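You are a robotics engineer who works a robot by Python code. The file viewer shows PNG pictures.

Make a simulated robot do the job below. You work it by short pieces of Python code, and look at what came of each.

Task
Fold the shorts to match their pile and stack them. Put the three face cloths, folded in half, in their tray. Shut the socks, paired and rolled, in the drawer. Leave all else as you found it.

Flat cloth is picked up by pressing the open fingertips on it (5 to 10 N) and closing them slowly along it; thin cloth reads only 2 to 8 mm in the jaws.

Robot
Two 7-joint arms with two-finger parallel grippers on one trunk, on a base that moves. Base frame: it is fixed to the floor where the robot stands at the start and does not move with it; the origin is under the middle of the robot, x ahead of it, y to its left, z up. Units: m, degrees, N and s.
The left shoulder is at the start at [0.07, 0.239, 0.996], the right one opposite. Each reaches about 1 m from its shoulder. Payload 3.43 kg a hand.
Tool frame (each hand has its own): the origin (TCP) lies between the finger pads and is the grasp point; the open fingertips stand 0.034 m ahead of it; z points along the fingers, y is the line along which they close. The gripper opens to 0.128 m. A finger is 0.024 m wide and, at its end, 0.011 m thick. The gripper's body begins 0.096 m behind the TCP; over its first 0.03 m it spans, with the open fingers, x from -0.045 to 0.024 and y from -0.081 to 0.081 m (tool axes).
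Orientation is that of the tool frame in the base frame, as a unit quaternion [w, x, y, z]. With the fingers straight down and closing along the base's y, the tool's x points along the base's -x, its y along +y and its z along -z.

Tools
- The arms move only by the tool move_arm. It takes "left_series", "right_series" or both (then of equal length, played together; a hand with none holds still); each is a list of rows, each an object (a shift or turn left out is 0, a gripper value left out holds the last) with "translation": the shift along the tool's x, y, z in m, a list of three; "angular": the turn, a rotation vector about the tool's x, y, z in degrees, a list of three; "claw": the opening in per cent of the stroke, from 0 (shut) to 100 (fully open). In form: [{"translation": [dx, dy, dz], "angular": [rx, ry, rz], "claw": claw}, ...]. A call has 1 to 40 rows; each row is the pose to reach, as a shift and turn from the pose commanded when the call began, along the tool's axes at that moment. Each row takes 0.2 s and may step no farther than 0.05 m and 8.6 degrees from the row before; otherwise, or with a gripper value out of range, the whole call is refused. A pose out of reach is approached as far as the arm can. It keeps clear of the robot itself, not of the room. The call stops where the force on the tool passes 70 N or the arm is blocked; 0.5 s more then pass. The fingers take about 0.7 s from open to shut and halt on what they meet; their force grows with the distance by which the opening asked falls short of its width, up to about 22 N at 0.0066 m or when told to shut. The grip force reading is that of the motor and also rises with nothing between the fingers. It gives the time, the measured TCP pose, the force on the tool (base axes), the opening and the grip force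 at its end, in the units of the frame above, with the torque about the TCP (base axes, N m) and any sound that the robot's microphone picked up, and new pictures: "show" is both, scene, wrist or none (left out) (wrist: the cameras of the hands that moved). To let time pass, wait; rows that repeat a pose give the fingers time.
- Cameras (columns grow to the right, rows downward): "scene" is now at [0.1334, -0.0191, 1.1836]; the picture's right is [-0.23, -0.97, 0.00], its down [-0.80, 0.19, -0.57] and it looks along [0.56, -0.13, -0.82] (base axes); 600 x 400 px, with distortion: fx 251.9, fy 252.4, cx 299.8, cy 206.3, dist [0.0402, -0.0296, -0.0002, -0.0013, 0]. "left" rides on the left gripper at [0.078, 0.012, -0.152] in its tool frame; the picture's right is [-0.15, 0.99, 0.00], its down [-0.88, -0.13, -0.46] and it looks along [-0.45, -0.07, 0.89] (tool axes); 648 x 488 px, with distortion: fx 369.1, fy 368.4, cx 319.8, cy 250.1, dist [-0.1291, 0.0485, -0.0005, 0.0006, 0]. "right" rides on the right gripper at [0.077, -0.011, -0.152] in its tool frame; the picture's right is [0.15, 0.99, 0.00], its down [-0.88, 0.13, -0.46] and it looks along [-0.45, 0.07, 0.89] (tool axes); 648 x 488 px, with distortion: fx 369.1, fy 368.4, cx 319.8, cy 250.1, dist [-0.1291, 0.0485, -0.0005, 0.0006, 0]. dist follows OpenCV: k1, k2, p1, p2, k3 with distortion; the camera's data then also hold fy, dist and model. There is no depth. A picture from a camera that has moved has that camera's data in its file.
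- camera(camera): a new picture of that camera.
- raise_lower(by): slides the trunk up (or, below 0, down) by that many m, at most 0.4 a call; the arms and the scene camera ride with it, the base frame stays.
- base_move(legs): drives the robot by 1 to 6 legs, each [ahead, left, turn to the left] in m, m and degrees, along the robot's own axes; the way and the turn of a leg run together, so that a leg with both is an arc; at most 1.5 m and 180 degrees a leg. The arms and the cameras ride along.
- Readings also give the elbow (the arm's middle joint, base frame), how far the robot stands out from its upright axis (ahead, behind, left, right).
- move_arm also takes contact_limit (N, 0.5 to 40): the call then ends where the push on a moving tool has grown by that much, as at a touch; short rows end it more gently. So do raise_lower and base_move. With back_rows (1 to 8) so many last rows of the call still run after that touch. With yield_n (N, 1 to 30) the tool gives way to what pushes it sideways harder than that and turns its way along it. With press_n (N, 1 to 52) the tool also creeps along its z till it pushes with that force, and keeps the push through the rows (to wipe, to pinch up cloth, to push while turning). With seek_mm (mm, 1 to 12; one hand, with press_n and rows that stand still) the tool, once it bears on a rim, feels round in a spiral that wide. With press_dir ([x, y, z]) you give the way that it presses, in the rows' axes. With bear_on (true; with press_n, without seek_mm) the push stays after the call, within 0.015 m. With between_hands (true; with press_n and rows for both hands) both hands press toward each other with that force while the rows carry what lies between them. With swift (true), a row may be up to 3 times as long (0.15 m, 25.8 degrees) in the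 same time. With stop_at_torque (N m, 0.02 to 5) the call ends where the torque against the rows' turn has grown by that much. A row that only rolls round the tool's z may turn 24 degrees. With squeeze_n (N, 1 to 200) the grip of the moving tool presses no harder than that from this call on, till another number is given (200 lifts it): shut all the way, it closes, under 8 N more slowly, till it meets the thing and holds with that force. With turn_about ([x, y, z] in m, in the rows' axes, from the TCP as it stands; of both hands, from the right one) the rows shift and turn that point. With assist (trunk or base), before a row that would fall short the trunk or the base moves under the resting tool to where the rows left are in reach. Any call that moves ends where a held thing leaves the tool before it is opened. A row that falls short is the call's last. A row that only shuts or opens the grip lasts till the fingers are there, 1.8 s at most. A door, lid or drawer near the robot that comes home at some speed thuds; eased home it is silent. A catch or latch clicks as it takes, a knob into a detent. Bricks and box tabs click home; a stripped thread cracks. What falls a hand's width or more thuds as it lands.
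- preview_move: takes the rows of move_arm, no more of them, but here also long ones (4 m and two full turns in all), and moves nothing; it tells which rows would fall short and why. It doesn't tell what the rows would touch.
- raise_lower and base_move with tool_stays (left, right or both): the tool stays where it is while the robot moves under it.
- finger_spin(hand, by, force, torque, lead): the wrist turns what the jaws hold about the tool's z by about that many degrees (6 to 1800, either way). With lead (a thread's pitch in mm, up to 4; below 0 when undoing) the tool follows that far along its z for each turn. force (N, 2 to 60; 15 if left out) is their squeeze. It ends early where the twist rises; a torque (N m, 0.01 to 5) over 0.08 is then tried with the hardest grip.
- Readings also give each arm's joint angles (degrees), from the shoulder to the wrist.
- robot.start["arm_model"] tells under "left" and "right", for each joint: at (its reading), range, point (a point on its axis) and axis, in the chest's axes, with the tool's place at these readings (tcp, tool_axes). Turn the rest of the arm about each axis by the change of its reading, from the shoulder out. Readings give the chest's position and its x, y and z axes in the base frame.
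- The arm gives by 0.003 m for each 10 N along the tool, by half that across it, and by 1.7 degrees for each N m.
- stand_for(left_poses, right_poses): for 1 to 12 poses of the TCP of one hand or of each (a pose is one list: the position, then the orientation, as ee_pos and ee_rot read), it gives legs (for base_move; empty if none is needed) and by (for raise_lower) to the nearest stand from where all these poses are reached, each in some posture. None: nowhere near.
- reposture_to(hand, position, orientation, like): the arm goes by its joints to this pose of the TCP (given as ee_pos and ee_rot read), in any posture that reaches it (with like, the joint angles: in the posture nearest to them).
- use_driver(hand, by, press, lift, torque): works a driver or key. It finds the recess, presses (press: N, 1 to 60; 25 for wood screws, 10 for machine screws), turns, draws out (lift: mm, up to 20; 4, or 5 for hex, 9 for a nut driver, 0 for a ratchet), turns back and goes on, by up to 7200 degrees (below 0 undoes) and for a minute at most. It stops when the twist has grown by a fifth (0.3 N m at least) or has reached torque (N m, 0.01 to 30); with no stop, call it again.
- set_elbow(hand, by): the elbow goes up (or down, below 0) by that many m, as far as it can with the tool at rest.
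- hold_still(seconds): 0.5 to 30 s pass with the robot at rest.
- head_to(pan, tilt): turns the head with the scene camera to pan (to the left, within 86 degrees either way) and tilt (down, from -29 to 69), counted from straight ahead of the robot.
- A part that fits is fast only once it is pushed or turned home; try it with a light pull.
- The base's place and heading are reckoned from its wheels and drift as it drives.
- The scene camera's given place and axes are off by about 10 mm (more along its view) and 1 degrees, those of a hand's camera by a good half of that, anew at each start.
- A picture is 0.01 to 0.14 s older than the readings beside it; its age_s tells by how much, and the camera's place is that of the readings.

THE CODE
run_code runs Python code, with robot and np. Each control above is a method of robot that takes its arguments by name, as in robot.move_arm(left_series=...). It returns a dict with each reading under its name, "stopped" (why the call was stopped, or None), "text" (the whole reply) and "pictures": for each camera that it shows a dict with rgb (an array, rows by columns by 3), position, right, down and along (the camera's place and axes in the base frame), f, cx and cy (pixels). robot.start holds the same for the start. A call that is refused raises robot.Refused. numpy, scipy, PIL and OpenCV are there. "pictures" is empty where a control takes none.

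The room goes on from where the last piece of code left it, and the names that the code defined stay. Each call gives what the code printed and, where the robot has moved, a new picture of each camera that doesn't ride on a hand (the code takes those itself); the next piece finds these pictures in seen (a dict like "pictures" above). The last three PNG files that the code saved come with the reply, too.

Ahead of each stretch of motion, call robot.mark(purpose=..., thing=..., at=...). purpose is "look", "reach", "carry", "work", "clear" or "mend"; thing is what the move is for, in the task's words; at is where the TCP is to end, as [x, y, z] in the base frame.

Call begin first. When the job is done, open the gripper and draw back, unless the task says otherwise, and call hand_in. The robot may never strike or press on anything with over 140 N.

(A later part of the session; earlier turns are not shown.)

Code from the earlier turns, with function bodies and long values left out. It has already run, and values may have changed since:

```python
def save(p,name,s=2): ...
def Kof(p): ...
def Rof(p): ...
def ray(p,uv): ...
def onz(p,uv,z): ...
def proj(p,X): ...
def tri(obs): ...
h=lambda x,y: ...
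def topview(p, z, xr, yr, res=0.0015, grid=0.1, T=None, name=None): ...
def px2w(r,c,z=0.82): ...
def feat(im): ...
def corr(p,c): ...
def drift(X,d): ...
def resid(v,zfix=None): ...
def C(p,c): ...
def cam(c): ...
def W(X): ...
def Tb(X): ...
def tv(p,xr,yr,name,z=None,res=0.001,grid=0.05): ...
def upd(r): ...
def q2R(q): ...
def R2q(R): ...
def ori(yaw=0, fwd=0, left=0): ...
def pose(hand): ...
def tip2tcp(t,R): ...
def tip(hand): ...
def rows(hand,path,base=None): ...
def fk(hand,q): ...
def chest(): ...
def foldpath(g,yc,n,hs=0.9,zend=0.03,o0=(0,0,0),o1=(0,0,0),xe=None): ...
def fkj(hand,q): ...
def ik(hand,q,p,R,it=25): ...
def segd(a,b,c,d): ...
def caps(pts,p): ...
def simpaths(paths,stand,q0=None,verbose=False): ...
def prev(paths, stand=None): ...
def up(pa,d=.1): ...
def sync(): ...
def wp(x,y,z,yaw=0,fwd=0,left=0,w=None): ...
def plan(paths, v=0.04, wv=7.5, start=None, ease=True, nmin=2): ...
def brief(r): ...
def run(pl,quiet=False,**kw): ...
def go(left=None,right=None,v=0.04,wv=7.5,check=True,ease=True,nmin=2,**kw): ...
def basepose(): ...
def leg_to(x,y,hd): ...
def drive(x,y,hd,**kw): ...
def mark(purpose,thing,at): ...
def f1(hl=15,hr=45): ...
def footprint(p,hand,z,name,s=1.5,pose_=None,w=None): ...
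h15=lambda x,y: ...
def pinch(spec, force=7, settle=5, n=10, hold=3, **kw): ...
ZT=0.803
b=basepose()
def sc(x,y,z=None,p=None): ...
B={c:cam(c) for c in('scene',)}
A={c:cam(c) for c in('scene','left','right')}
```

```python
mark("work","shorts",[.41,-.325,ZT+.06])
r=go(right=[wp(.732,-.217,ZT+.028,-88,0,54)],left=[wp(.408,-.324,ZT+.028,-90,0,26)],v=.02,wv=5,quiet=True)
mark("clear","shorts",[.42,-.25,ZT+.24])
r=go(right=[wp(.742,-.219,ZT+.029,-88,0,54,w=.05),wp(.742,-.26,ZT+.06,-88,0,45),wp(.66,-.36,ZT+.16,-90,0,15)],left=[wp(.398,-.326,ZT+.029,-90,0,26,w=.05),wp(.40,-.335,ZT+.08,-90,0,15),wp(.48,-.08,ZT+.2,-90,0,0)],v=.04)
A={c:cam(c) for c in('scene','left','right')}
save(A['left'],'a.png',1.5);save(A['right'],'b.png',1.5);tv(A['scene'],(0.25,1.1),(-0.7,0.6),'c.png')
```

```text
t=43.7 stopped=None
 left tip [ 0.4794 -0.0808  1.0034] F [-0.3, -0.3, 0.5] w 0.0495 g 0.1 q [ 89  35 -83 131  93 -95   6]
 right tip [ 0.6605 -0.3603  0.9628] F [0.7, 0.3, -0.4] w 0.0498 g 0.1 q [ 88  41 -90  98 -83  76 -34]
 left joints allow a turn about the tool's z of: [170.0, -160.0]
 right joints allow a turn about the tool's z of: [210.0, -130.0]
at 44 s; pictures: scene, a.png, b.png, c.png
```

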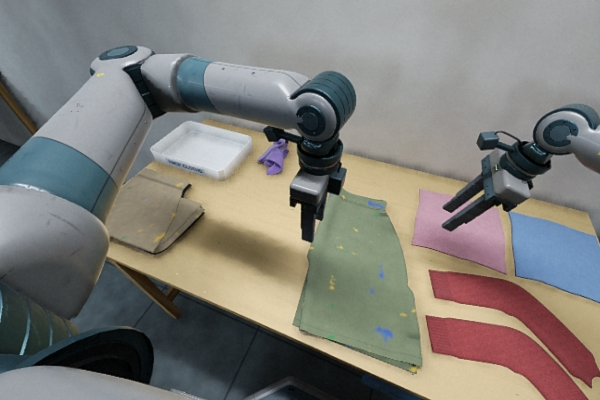

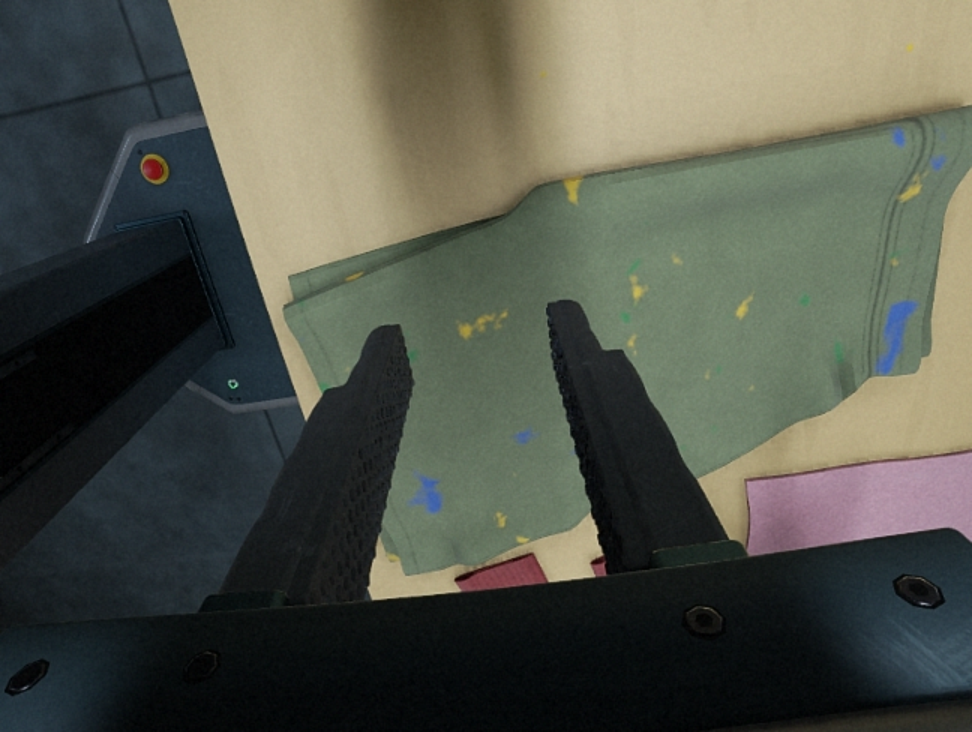

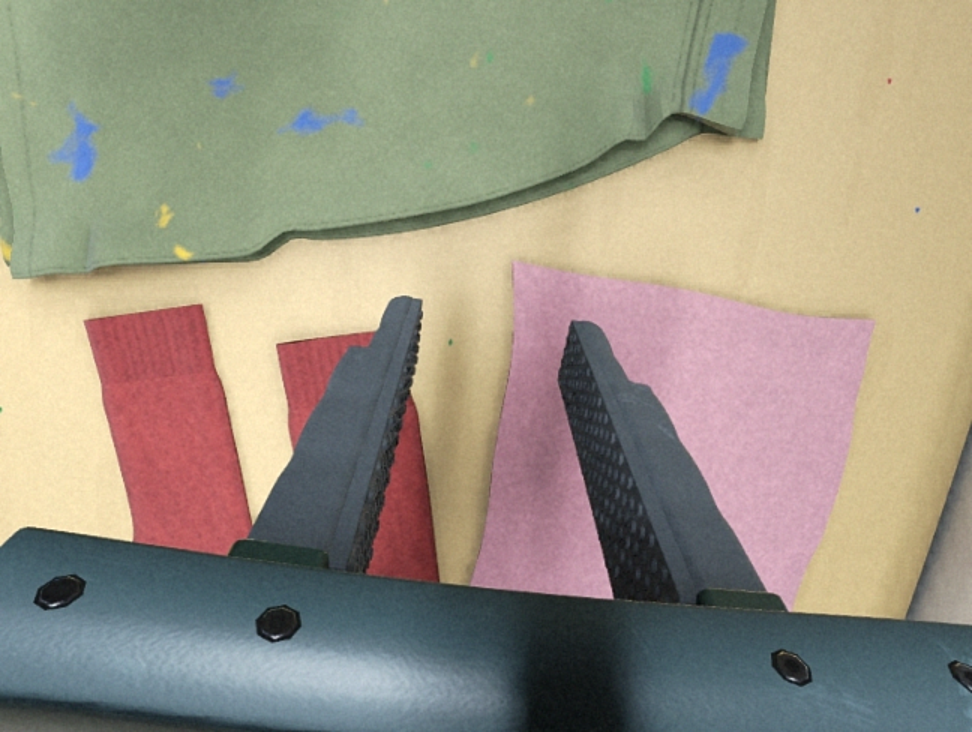

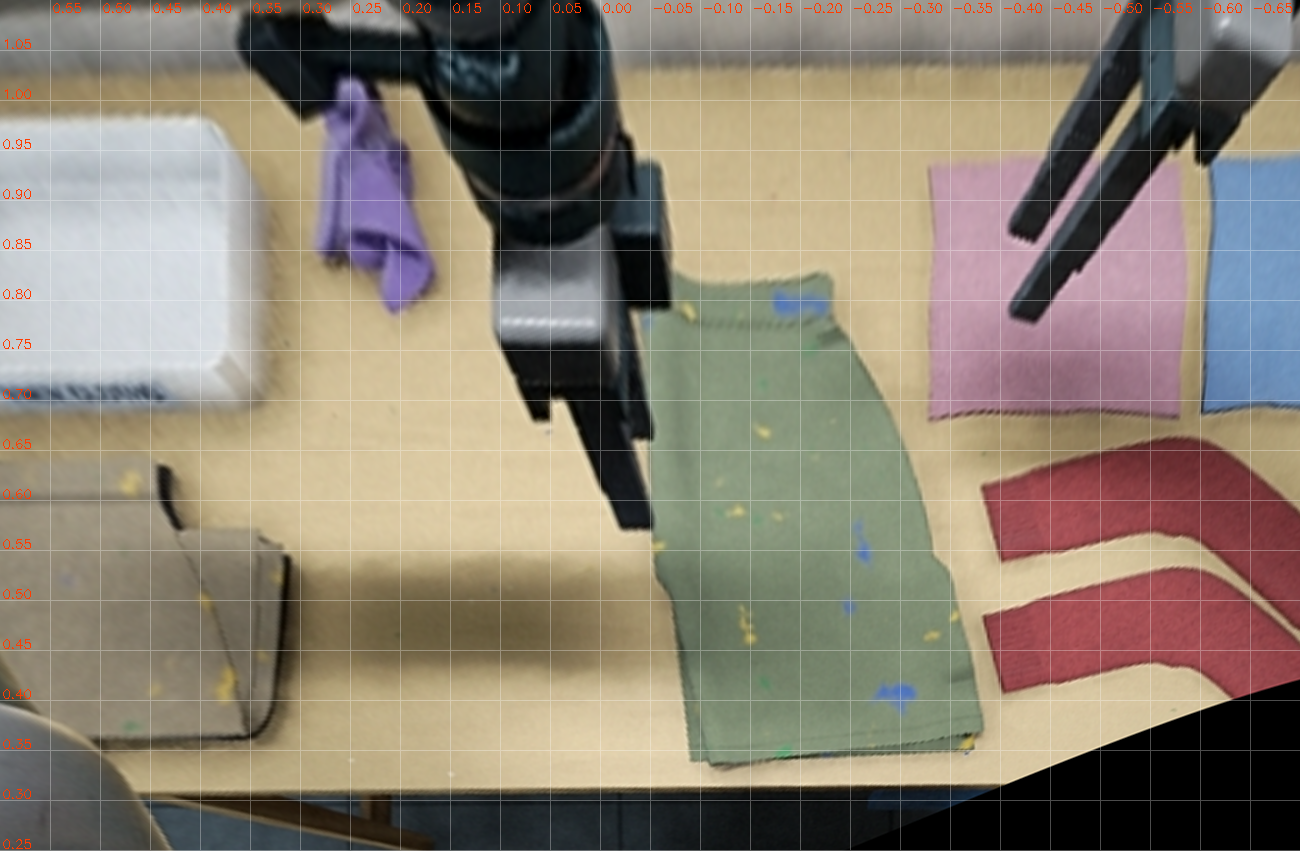

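```python
mark("reach","shorts",[.567,-.085,ZT+.04])
r=go(left=[wp(.555,-.085,ZT+.09,-87.5,w=.08),wp(.566,-.085,ZT+.018,-87.5,w=.08)],right=[wp(.59,-.31,ZT+.09,-87.5,w=.08),wp(.575,-.298,ZT+.018,-87.5,w=.08)],quiet=True)
A={c:cam(c) for c in('left','right')}
footprint(A['left'],'left',ZT+.004,'a.png');footprint(A['right'],'right',ZT+.004,'b.png')
```

```text
at 47 s; pictures: scene, a.png, b.png
```

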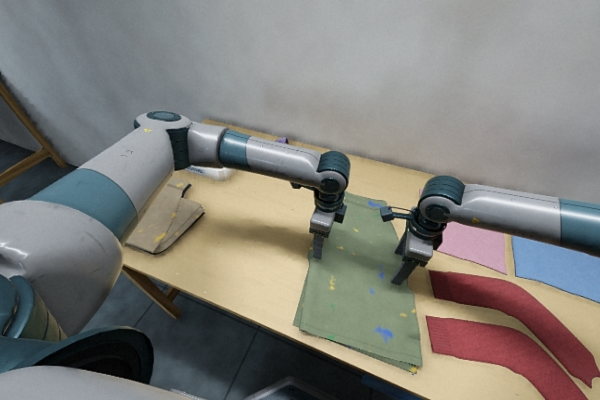

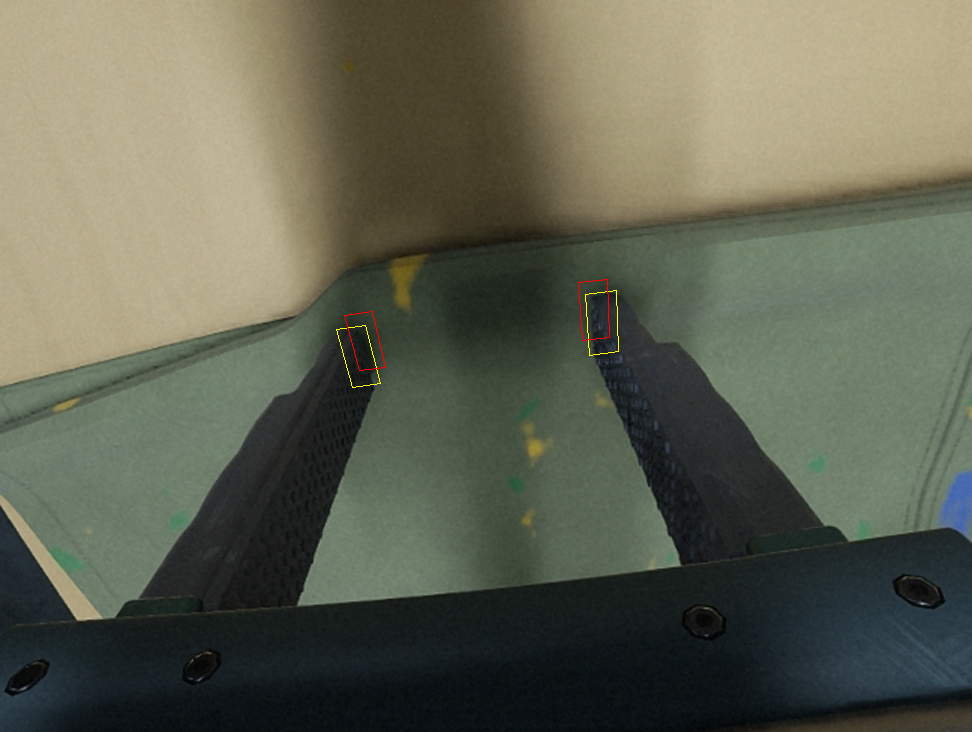

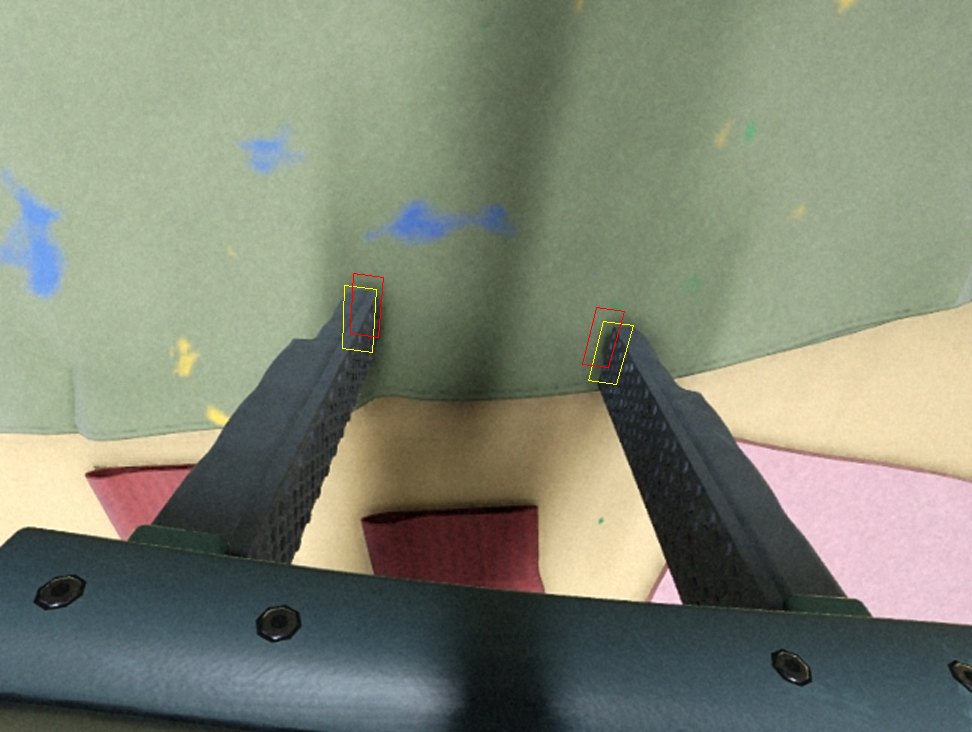

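```python
r=pinch({'left':[0,0,0],'right':[0,0,0]},force=9,settle=6,n=14,hold=3)
A={c:cam(c) for c in('scene','left','right')}
save(A['left'],'a.png',1.5);save(A['right'],'b.png',1.5);tv(A['scene'],(0.25,1.1),(-0.7,0.6),'c.png')
```

```text
t=54.0 stopped=None
 left tip [ 0.5667 -0.0859  0.8045] F [0.0, -0.9, 9.3] w 0.0122 g 21.3 q [ 72  32 -93 109  71 -83  -9]
 right tip [ 0.5769 -0.2966  0.8069] F [1.3, 1.9, 8.6] w 0.0112 g 20.5 q [  80   28 -103  106 -105   75  -12]
 left joints allow a turn about the tool's z of: [170.0, -200.0]
 right joints allow a turn about the tool's z of: [190.0, -160.0]
at 54 s; pictures: scene, a.png, b.png, c.png
```

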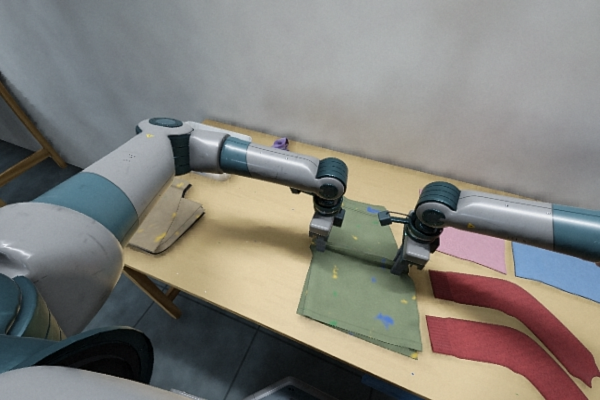

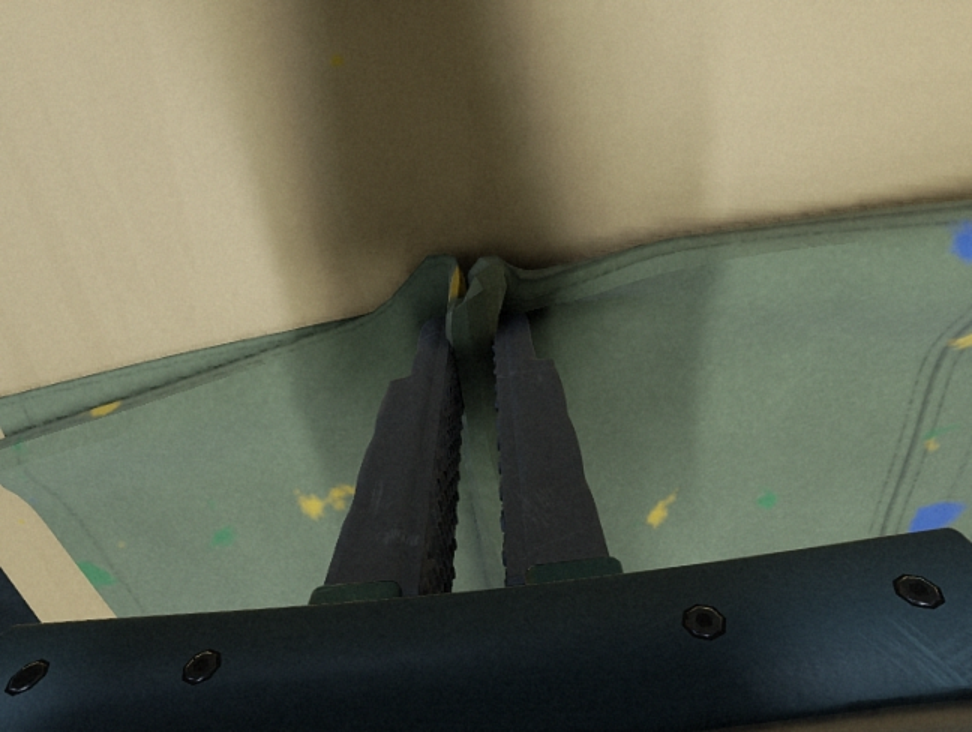

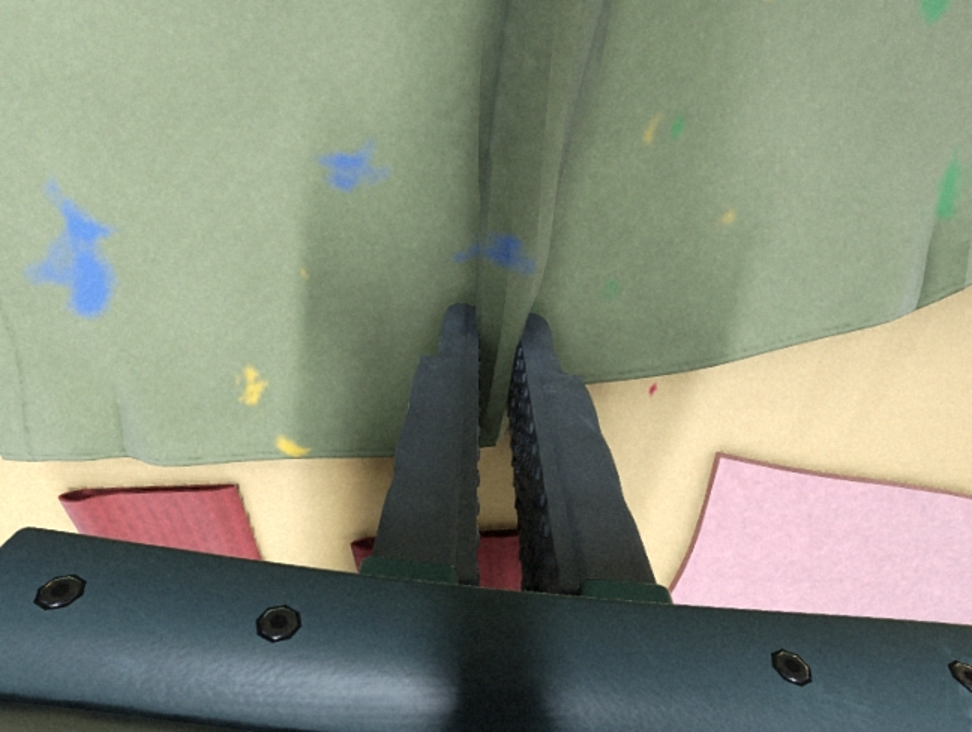

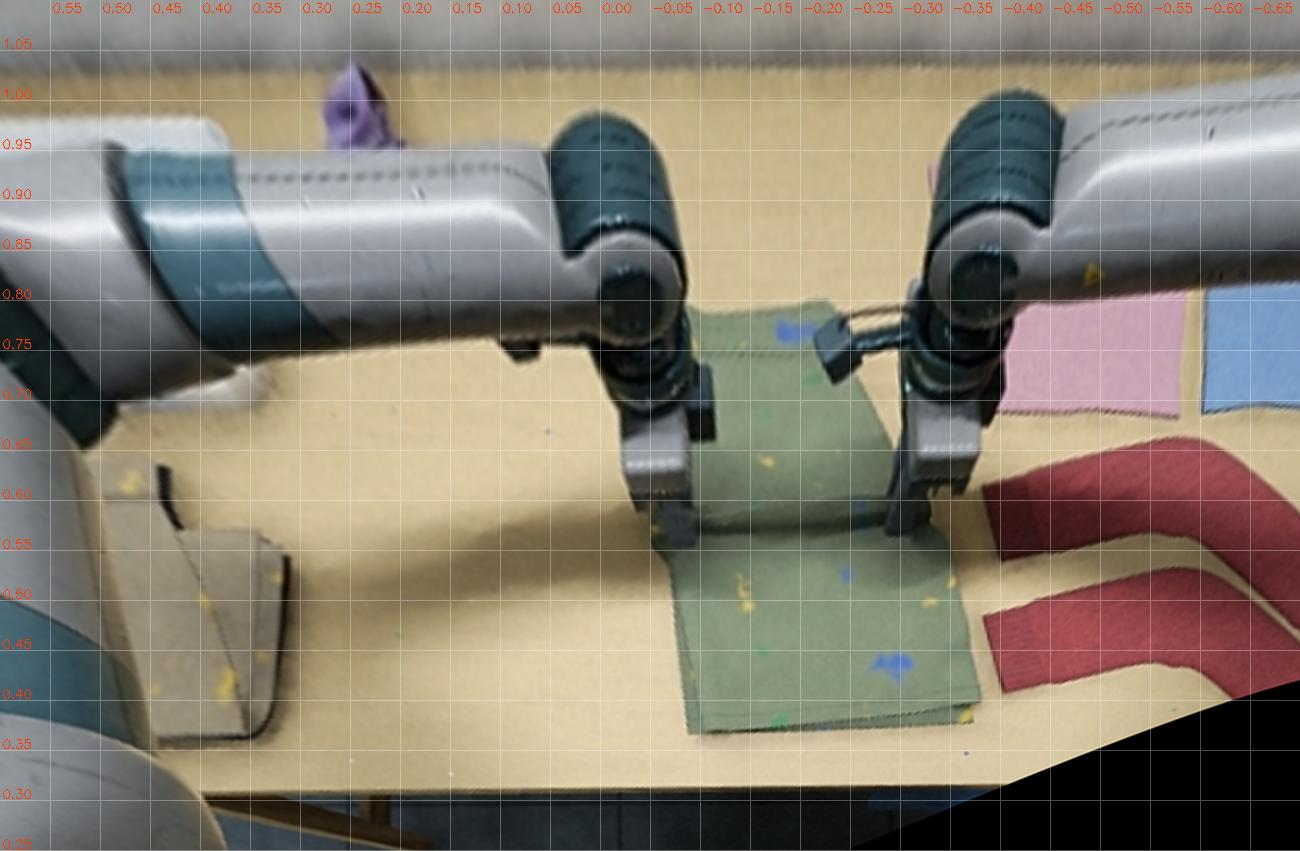

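```python
mark("carry","shorts",[.39,.59,ZT+.085])
r=go(left=[wp(.568,-.085,ZT+.15,-88.5),wp(.60,-.085,ZT+.30,-90,8)],right=[wp(.575,-.297,ZT+.15,-88.5),wp(.60,-.298,ZT+.30,-90,8)],v=.035)
A={c:cam(c) for c in('scene','left','right')}
save(A['left'],'a.png',1.5);save(A['right'],'b.png',1.5);save(A['scene'],'c.png')
```

```text
t=56.8 stopped=None
 left tip [ 0.6009 -0.0859  1.0996] F [0.0, 0.0, -1.7] w 0.0119 g 20.4 q [  97   32  -79  112   93 -100   -9]
 right tip [ 0.601  -0.297   1.0983] F [0.4, 0.8, -0.9] w 0.0102 g 18.4 q [104  29 -89 111 -84  92  -8]
 left joints allow a turn about the tool's z of: [160.0, -180.0]
 right joints allow a turn about the tool's z of: [180.0, -160.0]
at 57 s; pictures: scene, a.png, b.png, c.png
```

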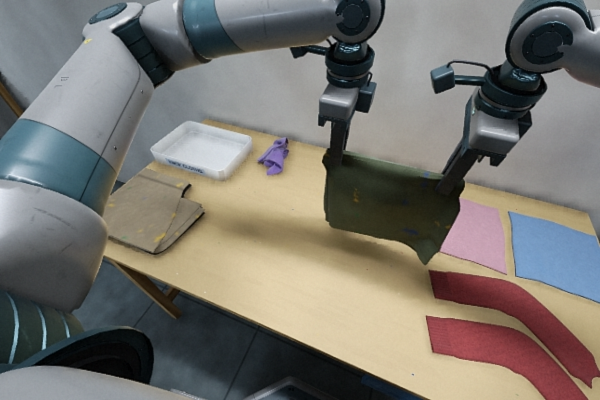

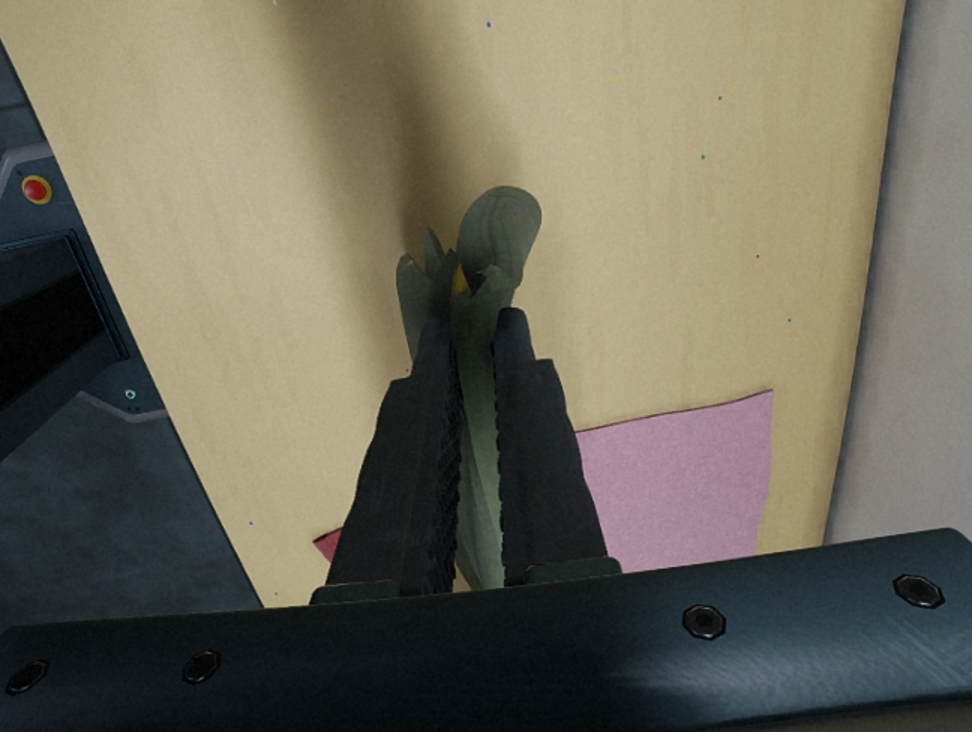

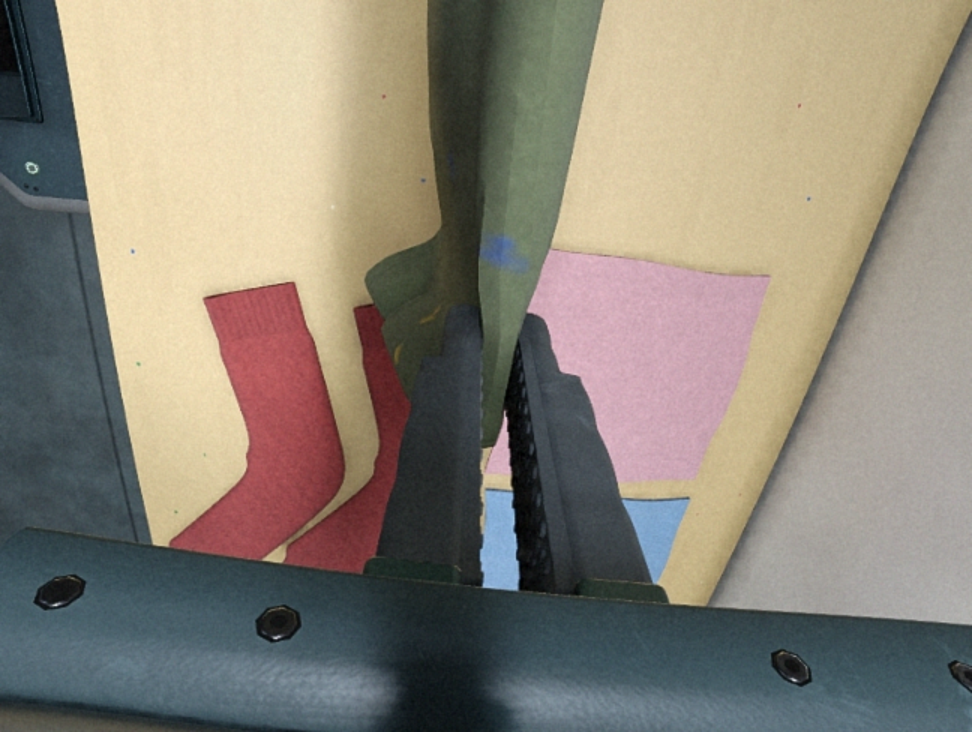

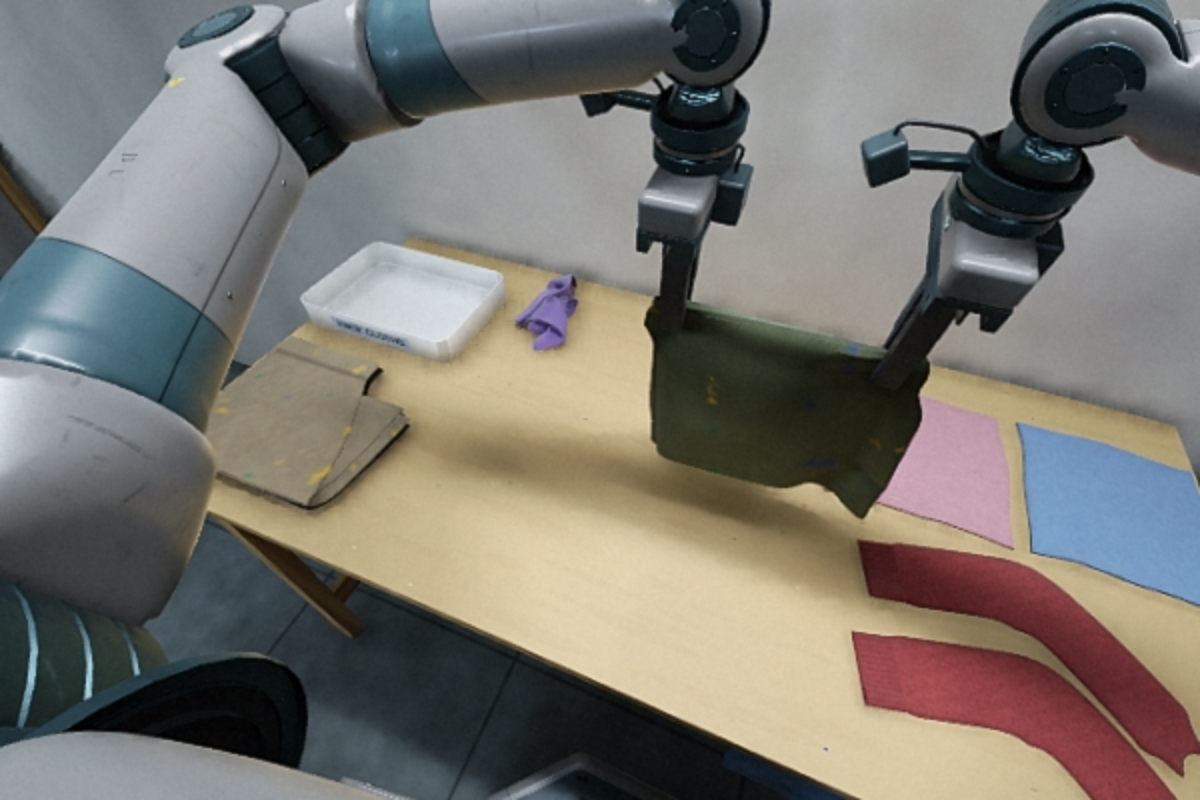

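```python
HP=ZT+.027
def drape(y,x0=.645,x1=.385): return [wp(x0,y,HP+.255,-90,15),wp(x0-.03,y,HP+.205,-90,18),wp((x0+x1)/2-.02,y,HP+.105,-90,30),wp(x1,y,HP+.03,-90,45)]
for st in[(-.10,.48,0,1.246),(-.13,.48,0,1.246),(-.07,.48,0,1.246)]:
    print(st,prev({'left':drape(.588),'right':drape(.376)},st)[:600])
```

```text
(-0.1, 0.48, 0, 1.246) every row is in reach
(-0.13, 0.48, 0, 1.246) every row is in reach
(-0.07, 0.48, 0, 1.246) left hand would fall short: row 4 (row 4: joint 4 at its end (1 is at the shoulder); short by 0.012 m and 1.0 degrees; the last pose is in reach with the trunk moved by 0.05 m; with assist the robot looks for a place from which the rows are in reach)
right hand would fall short: row 4 (row 4: joint 4 at its end (1 is at the shoulder); short by 0.02 m and 2.0 degrees; the last pose is in reach with the trunk moved by 0.05 m; with assist the robot looks for a place from which the rows are in reach)
at 60 s; pictures: scene
```

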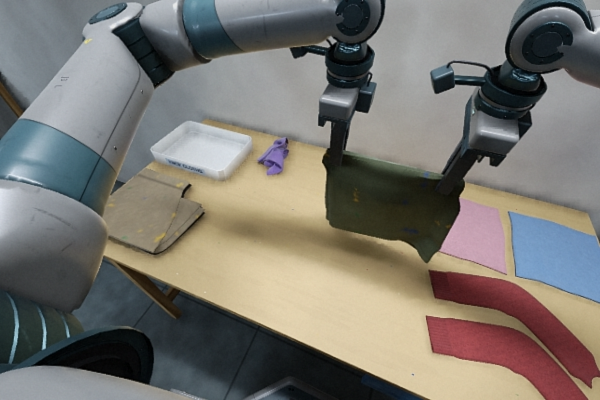

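```python
drive(-.115,.475,0)
r=go(left=[wp(.635,.588,HP+.275,-90,14)],right=[wp(.635,.376,HP+.275,-90,14)],v=.025)
A={c:cam(c) for c in('scene','left','right')}
tv(A['left'],(0.25,1.0),(0.1,0.9),'a.png',z=HP);tv(A['scene'],(0.25,1.0),(0.1,0.9),'b.png',z=HP);save(A['scene'],'c.png')
```

```text
t=65.6 stopped=None
 left tip [0.4438 0.5928 1.0996] F [-0.1, -0.3, -1.5] w 0.0119 g 20.4 q [  97   32  -79  112   93 -100   -9]
 right tip [0.4438 0.3816 1.0982] F [-0.1, 1.3, -0.3] w 0.0102 g 18.8 q [104  29 -89 111 -84  92  -8]
 base [-0.1233  0.4747 -0.1   ]
t=68.4 stopped=None
 left tip [0.6342 0.5895 1.105 ] F [-0.5, -1.1, -0.9] w 0.0119 g 20.4 q [ 96  22 -81  78  82 -94 -35]
 right tip [0.6346 0.3777 1.1058] F [-0.2, 1.7, -1.8] w 0.0099 g 18.1 q [101  21 -90  77 -92  88 -34]
 left joints allow a turn about the tool's z of: [130.0, -210.0]
 right joints allow a turn about the tool's z of: [210.0, -130.0]
at 69 s; pictures: scene, a.png, b.png, c.png
```

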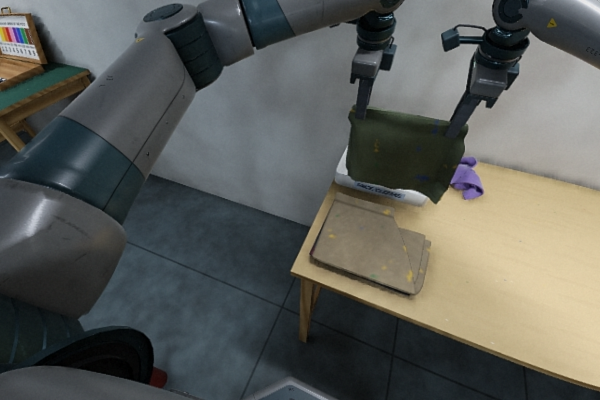

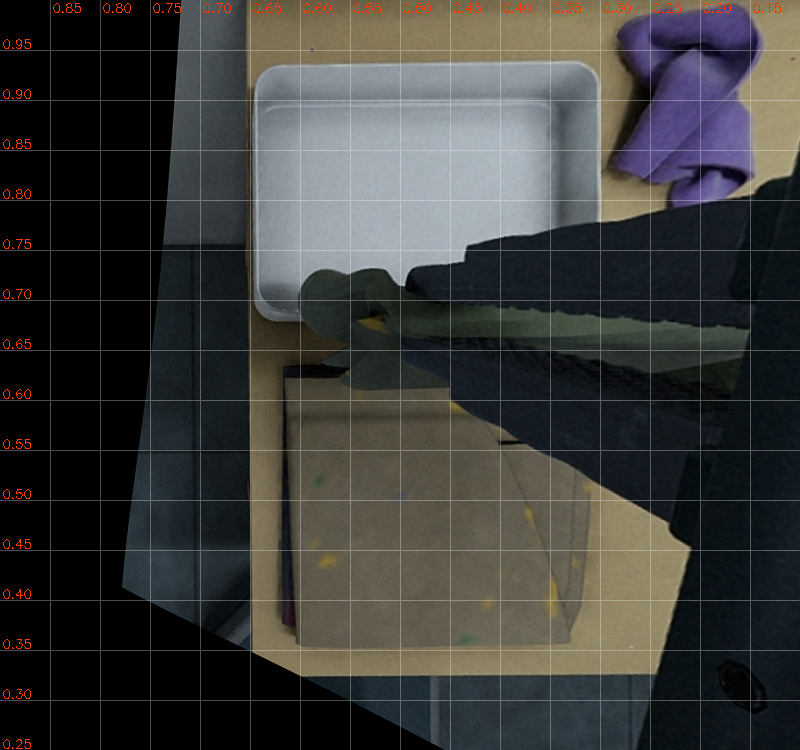

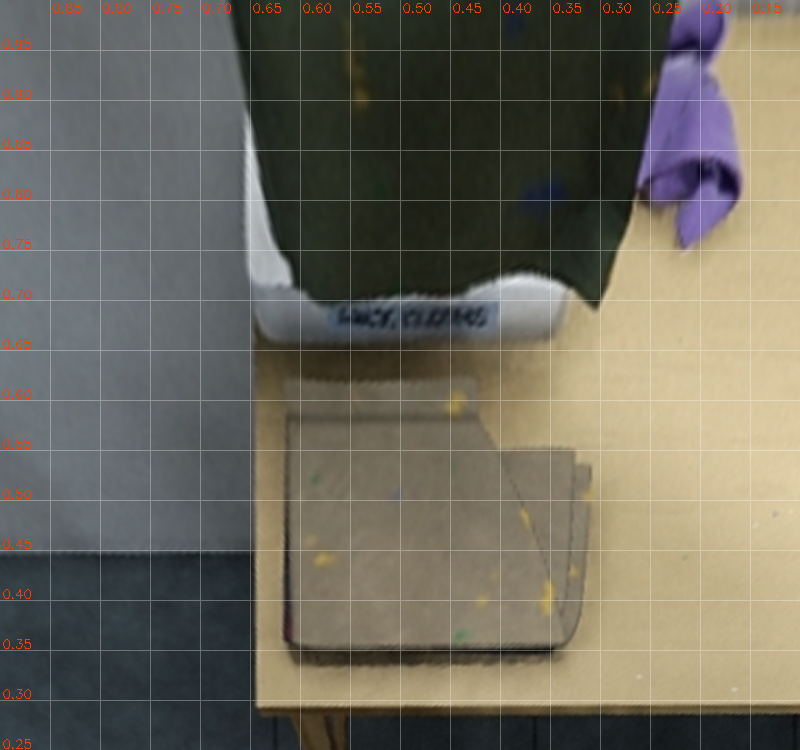

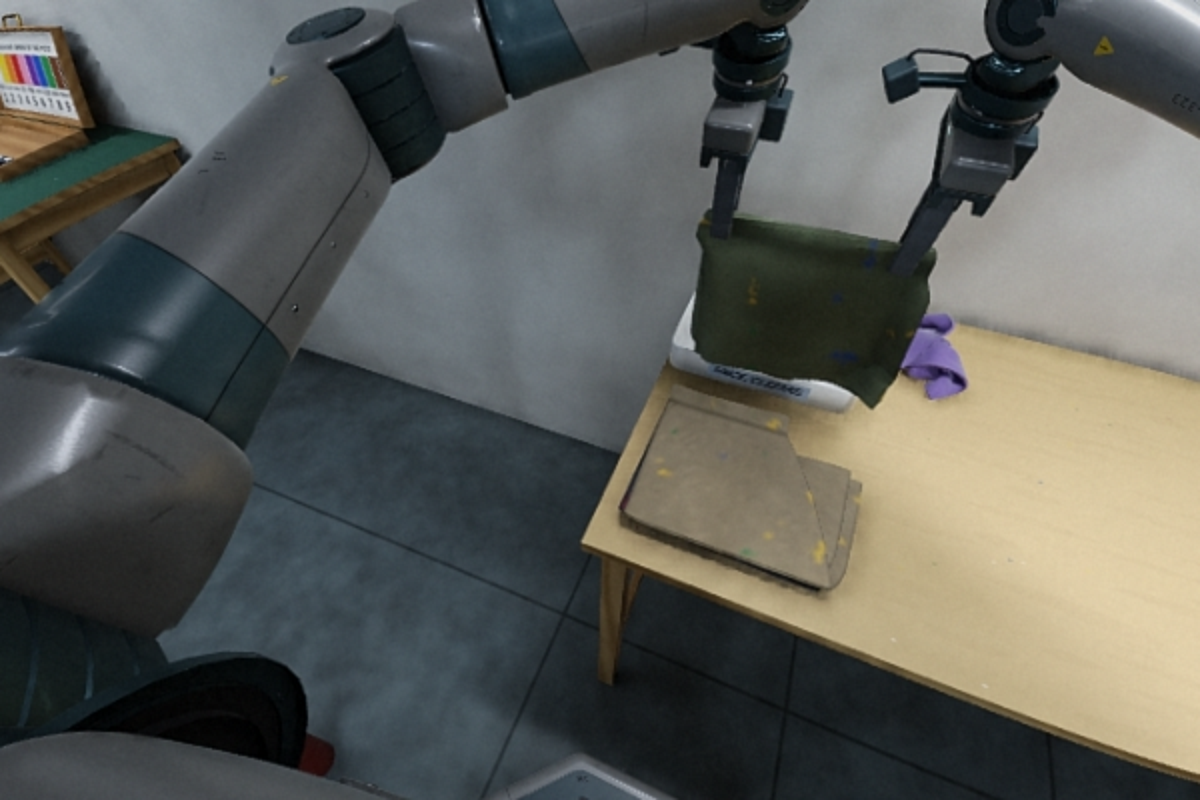

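```python
def drape(y): return [wp(.592,y,HP+.245,-90,14),wp(.555,y,HP+.195,-90,18),wp(.475,y,HP+.11,-90,30),wp(.392,y,HP+.032,-90,48)]
r=go(left=drape(.585),right=drape(.373),v=.02,wv=5)
A={c:cam(c) for c in('scene','left','right')}
save(A['left'],'a.png',1.5);save(A['right'],'b.png',1.5);tv(A['scene'],(0.25,1.0),(0.1,0.9),'c.png',z=HP+.01)
```

```text
t=73.7 stopped=None
 left tip [0.3917 0.5849 0.8624] F [-1.2, 0.7, -0.3] w 0.0119 g 20.6 q [  66   30 -109  139    9 -105   19]
 right tip [0.392  0.3738 0.8619] F [1.1, -0.1, -0.9] w 0.0089 g 16.2 q [  84   20 -130  138 -164  100   42]
 left joints allow a turn about the tool's z of: [230.0, -250.0]
 right joints allow a turn about the tool's z of: [130.0, -230.0]
at 74 s; pictures: scene, a.png, b.png, c.png
```

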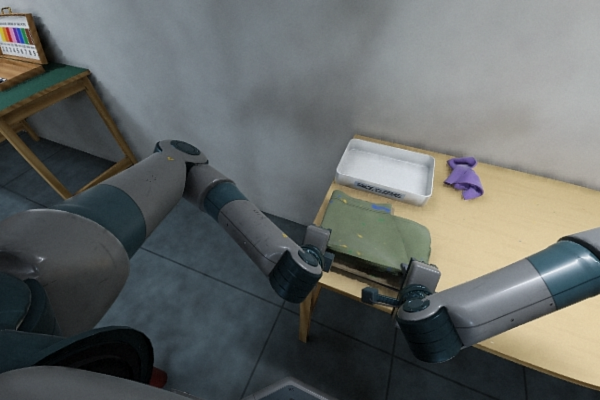

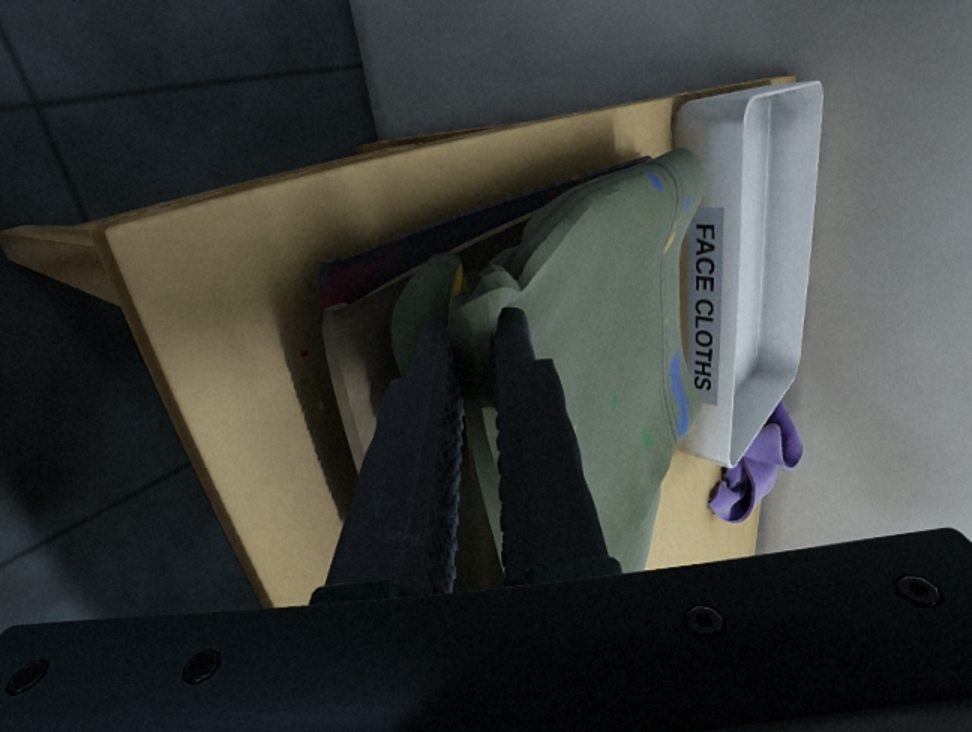

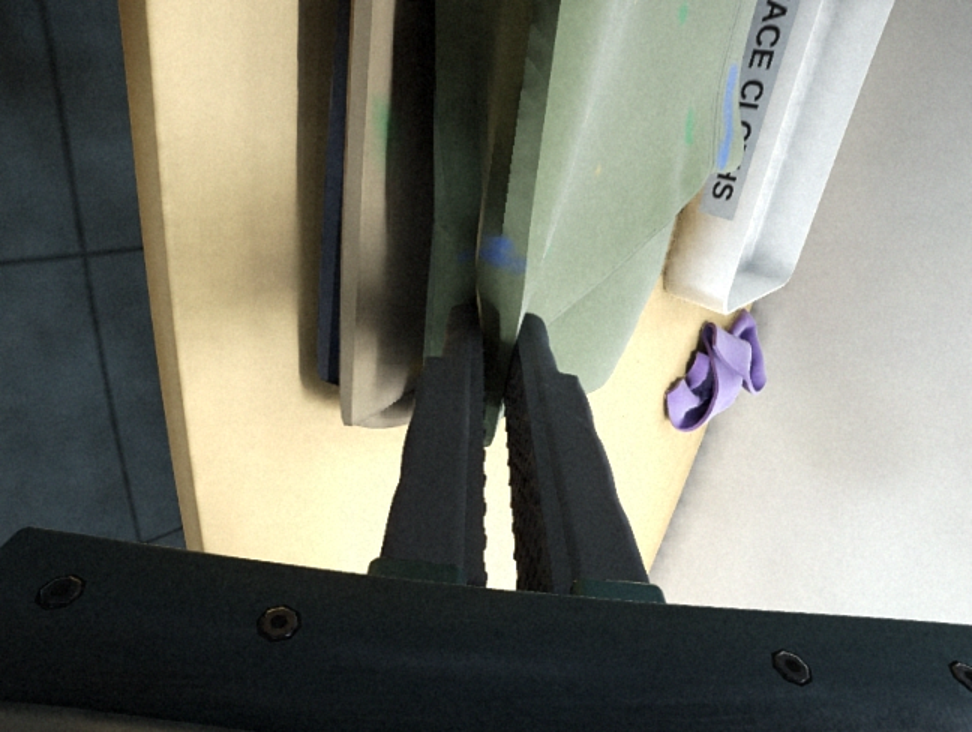

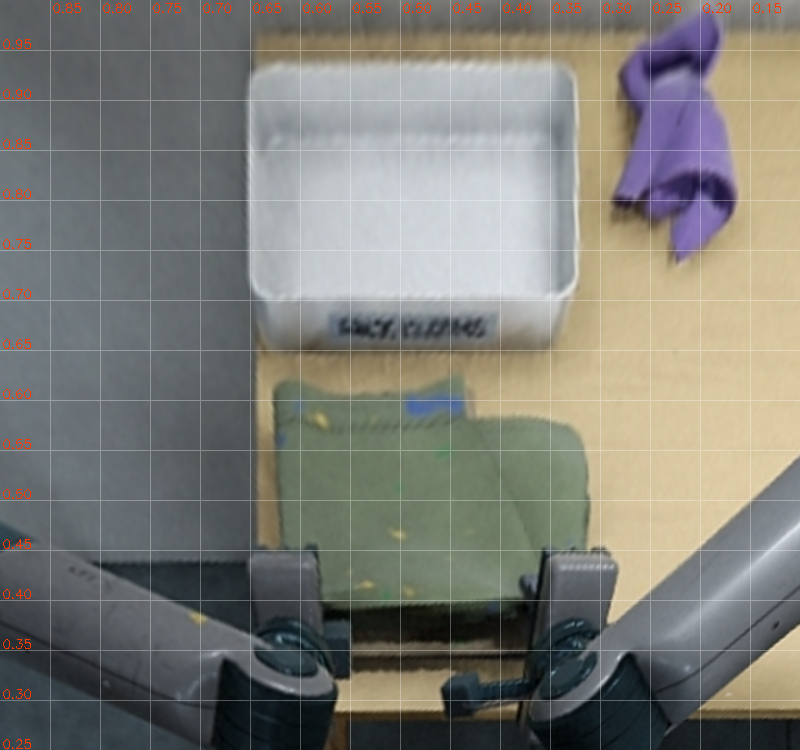

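```python
mark("clear","shorts",[.45,.62,HP+.24])
def rel(y,y2,yaw2): return [wp(.389,y,HP+.031,-90,48,w=.04),wp(.358,y,HP+.058,-90,38),wp(.37,(y+y2)/2,HP+.13,-90,20),wp(.46,y2,HP+.22,yaw2,5)]
r=go(left=rel(.585,.64,-90),right=rel(.373,.26,-90),v=.035)
A={c:cam(c) for c in('scene','left','right')}
save(A['left'],'a.png',1.5);save(A['right'],'b.png',1.5);tv(A['scene'],(0.25,1.0),(0.1,0.9),'c.png',z=HP+.01)
```

```text
t=76.8 stopped=None
 left tip [0.4594 0.6399 1.0501] F [-0.4, 0.0, 0.1] w 0.0399 g 0.1 q [  90   37  -78  111   89 -100  -17]
 right tip [0.4597 0.2595 1.0494] F [0.4, -0.1, 0.0] w 0.0399 g 0.1 q [ 114   42 -112  112  -80   77  -24]
 left joints allow a turn about the tool's z of: [150.0, -190.0]
 right joints allow a turn about the tool's z of: [200.0, -140.0]
at 77 s; pictures: scene, a.png, b.png, c.png
```

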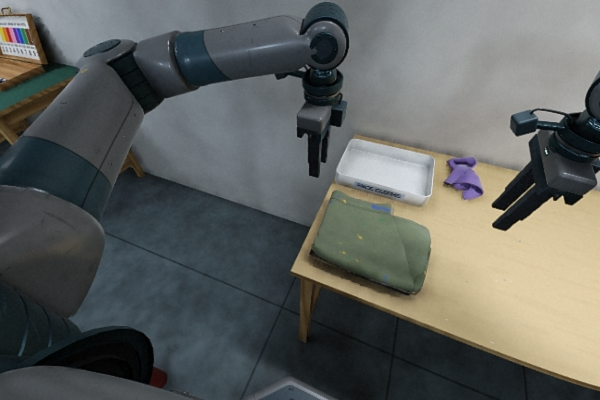

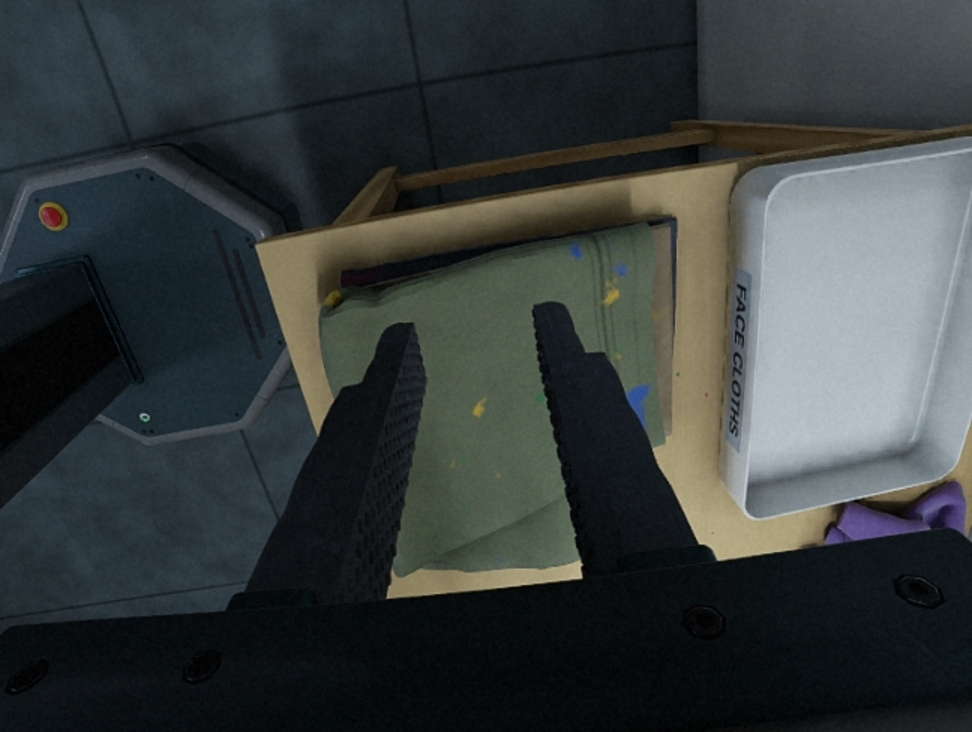

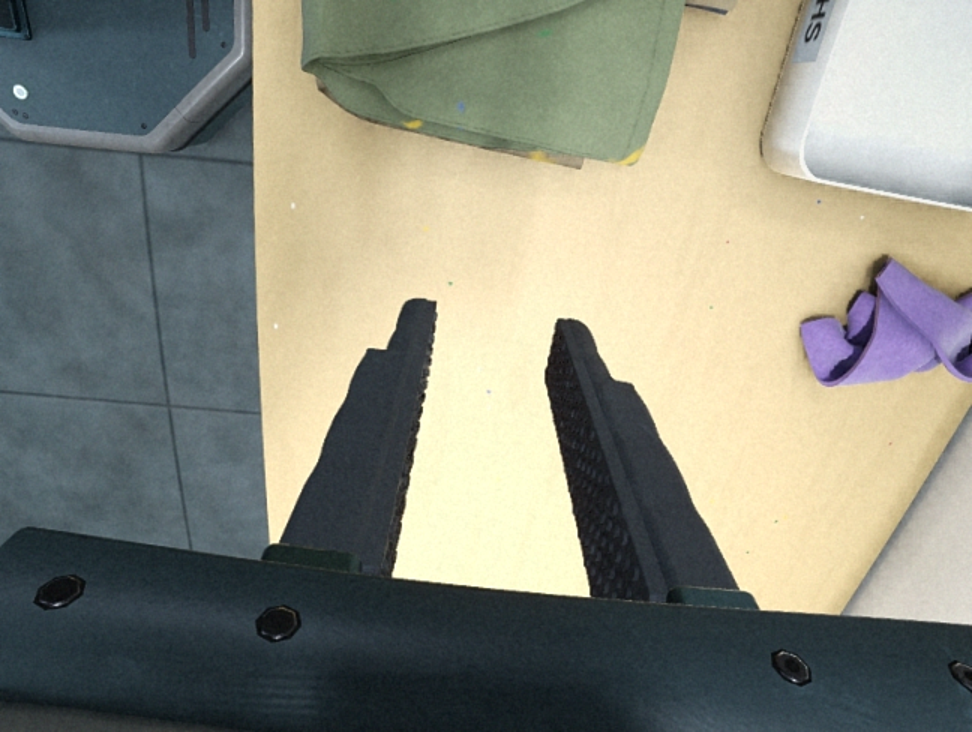

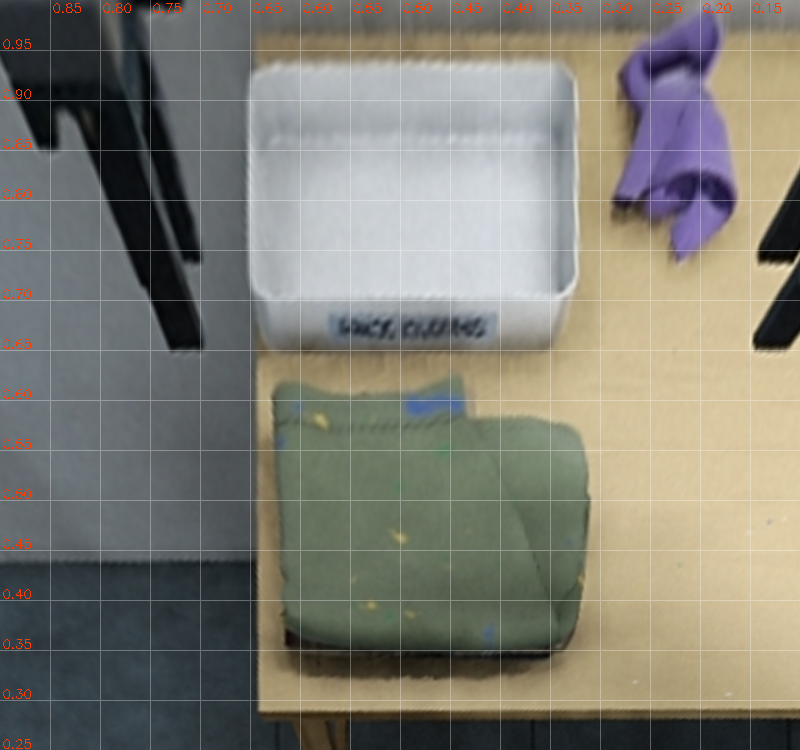

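```python
mark("reach","purple face cloth",[.79,.21,ZT+.16])
drive(.04,0.0,0)
r=upd(robot.head_to(pan=3,tilt=46))
r=go(left=[wp(.77,.21,ZT+.13,-30,12,w=.06)],v=.04)
A={c:cam(c) for c in('scene','left','right')}
save(A['left'],'a.png',2);tv(A['left'],(0.7,1.05),(0.05,0.4),'b.png',z=ZT+.01,res=.0004,grid=.02);save(A['scene'],'c.png')
```

```text
t=79.9 stopped=None
 left tip [0.6246 0.1573 1.0498] F [-0.2, 0.0, 0.3] w 0.0399 g 0.0 q [  90   37  -78  111   89 -100  -17]
 right tip [ 0.6234 -0.2233  1.0504] F [0.5, 0.7, 0.4] w 0.0399 g 0.1 q [ 114   42 -112  112  -80   77  -24]
 base [ 0.0414 -0.0086 -0.4   ]
t=83.7 stopped=None
 left tip [0.7706 0.2082 0.933 ] F [-0.3, 0.5, -0.2] w 0.0587 g 0.1 q [ 79  35 -79  88  71 -86  22]
 right tip [ 0.6242 -0.2251  1.0497] F [0.4, 0.4, 0.2] w 0.0399 g 0.0 q [ 114   42 -112  112  -80   77  -24]
 left joints allow a turn about the tool's z of: [190.0, -170.0]
at 84 s; pictures: scene, a.png, b.png, c.png
```

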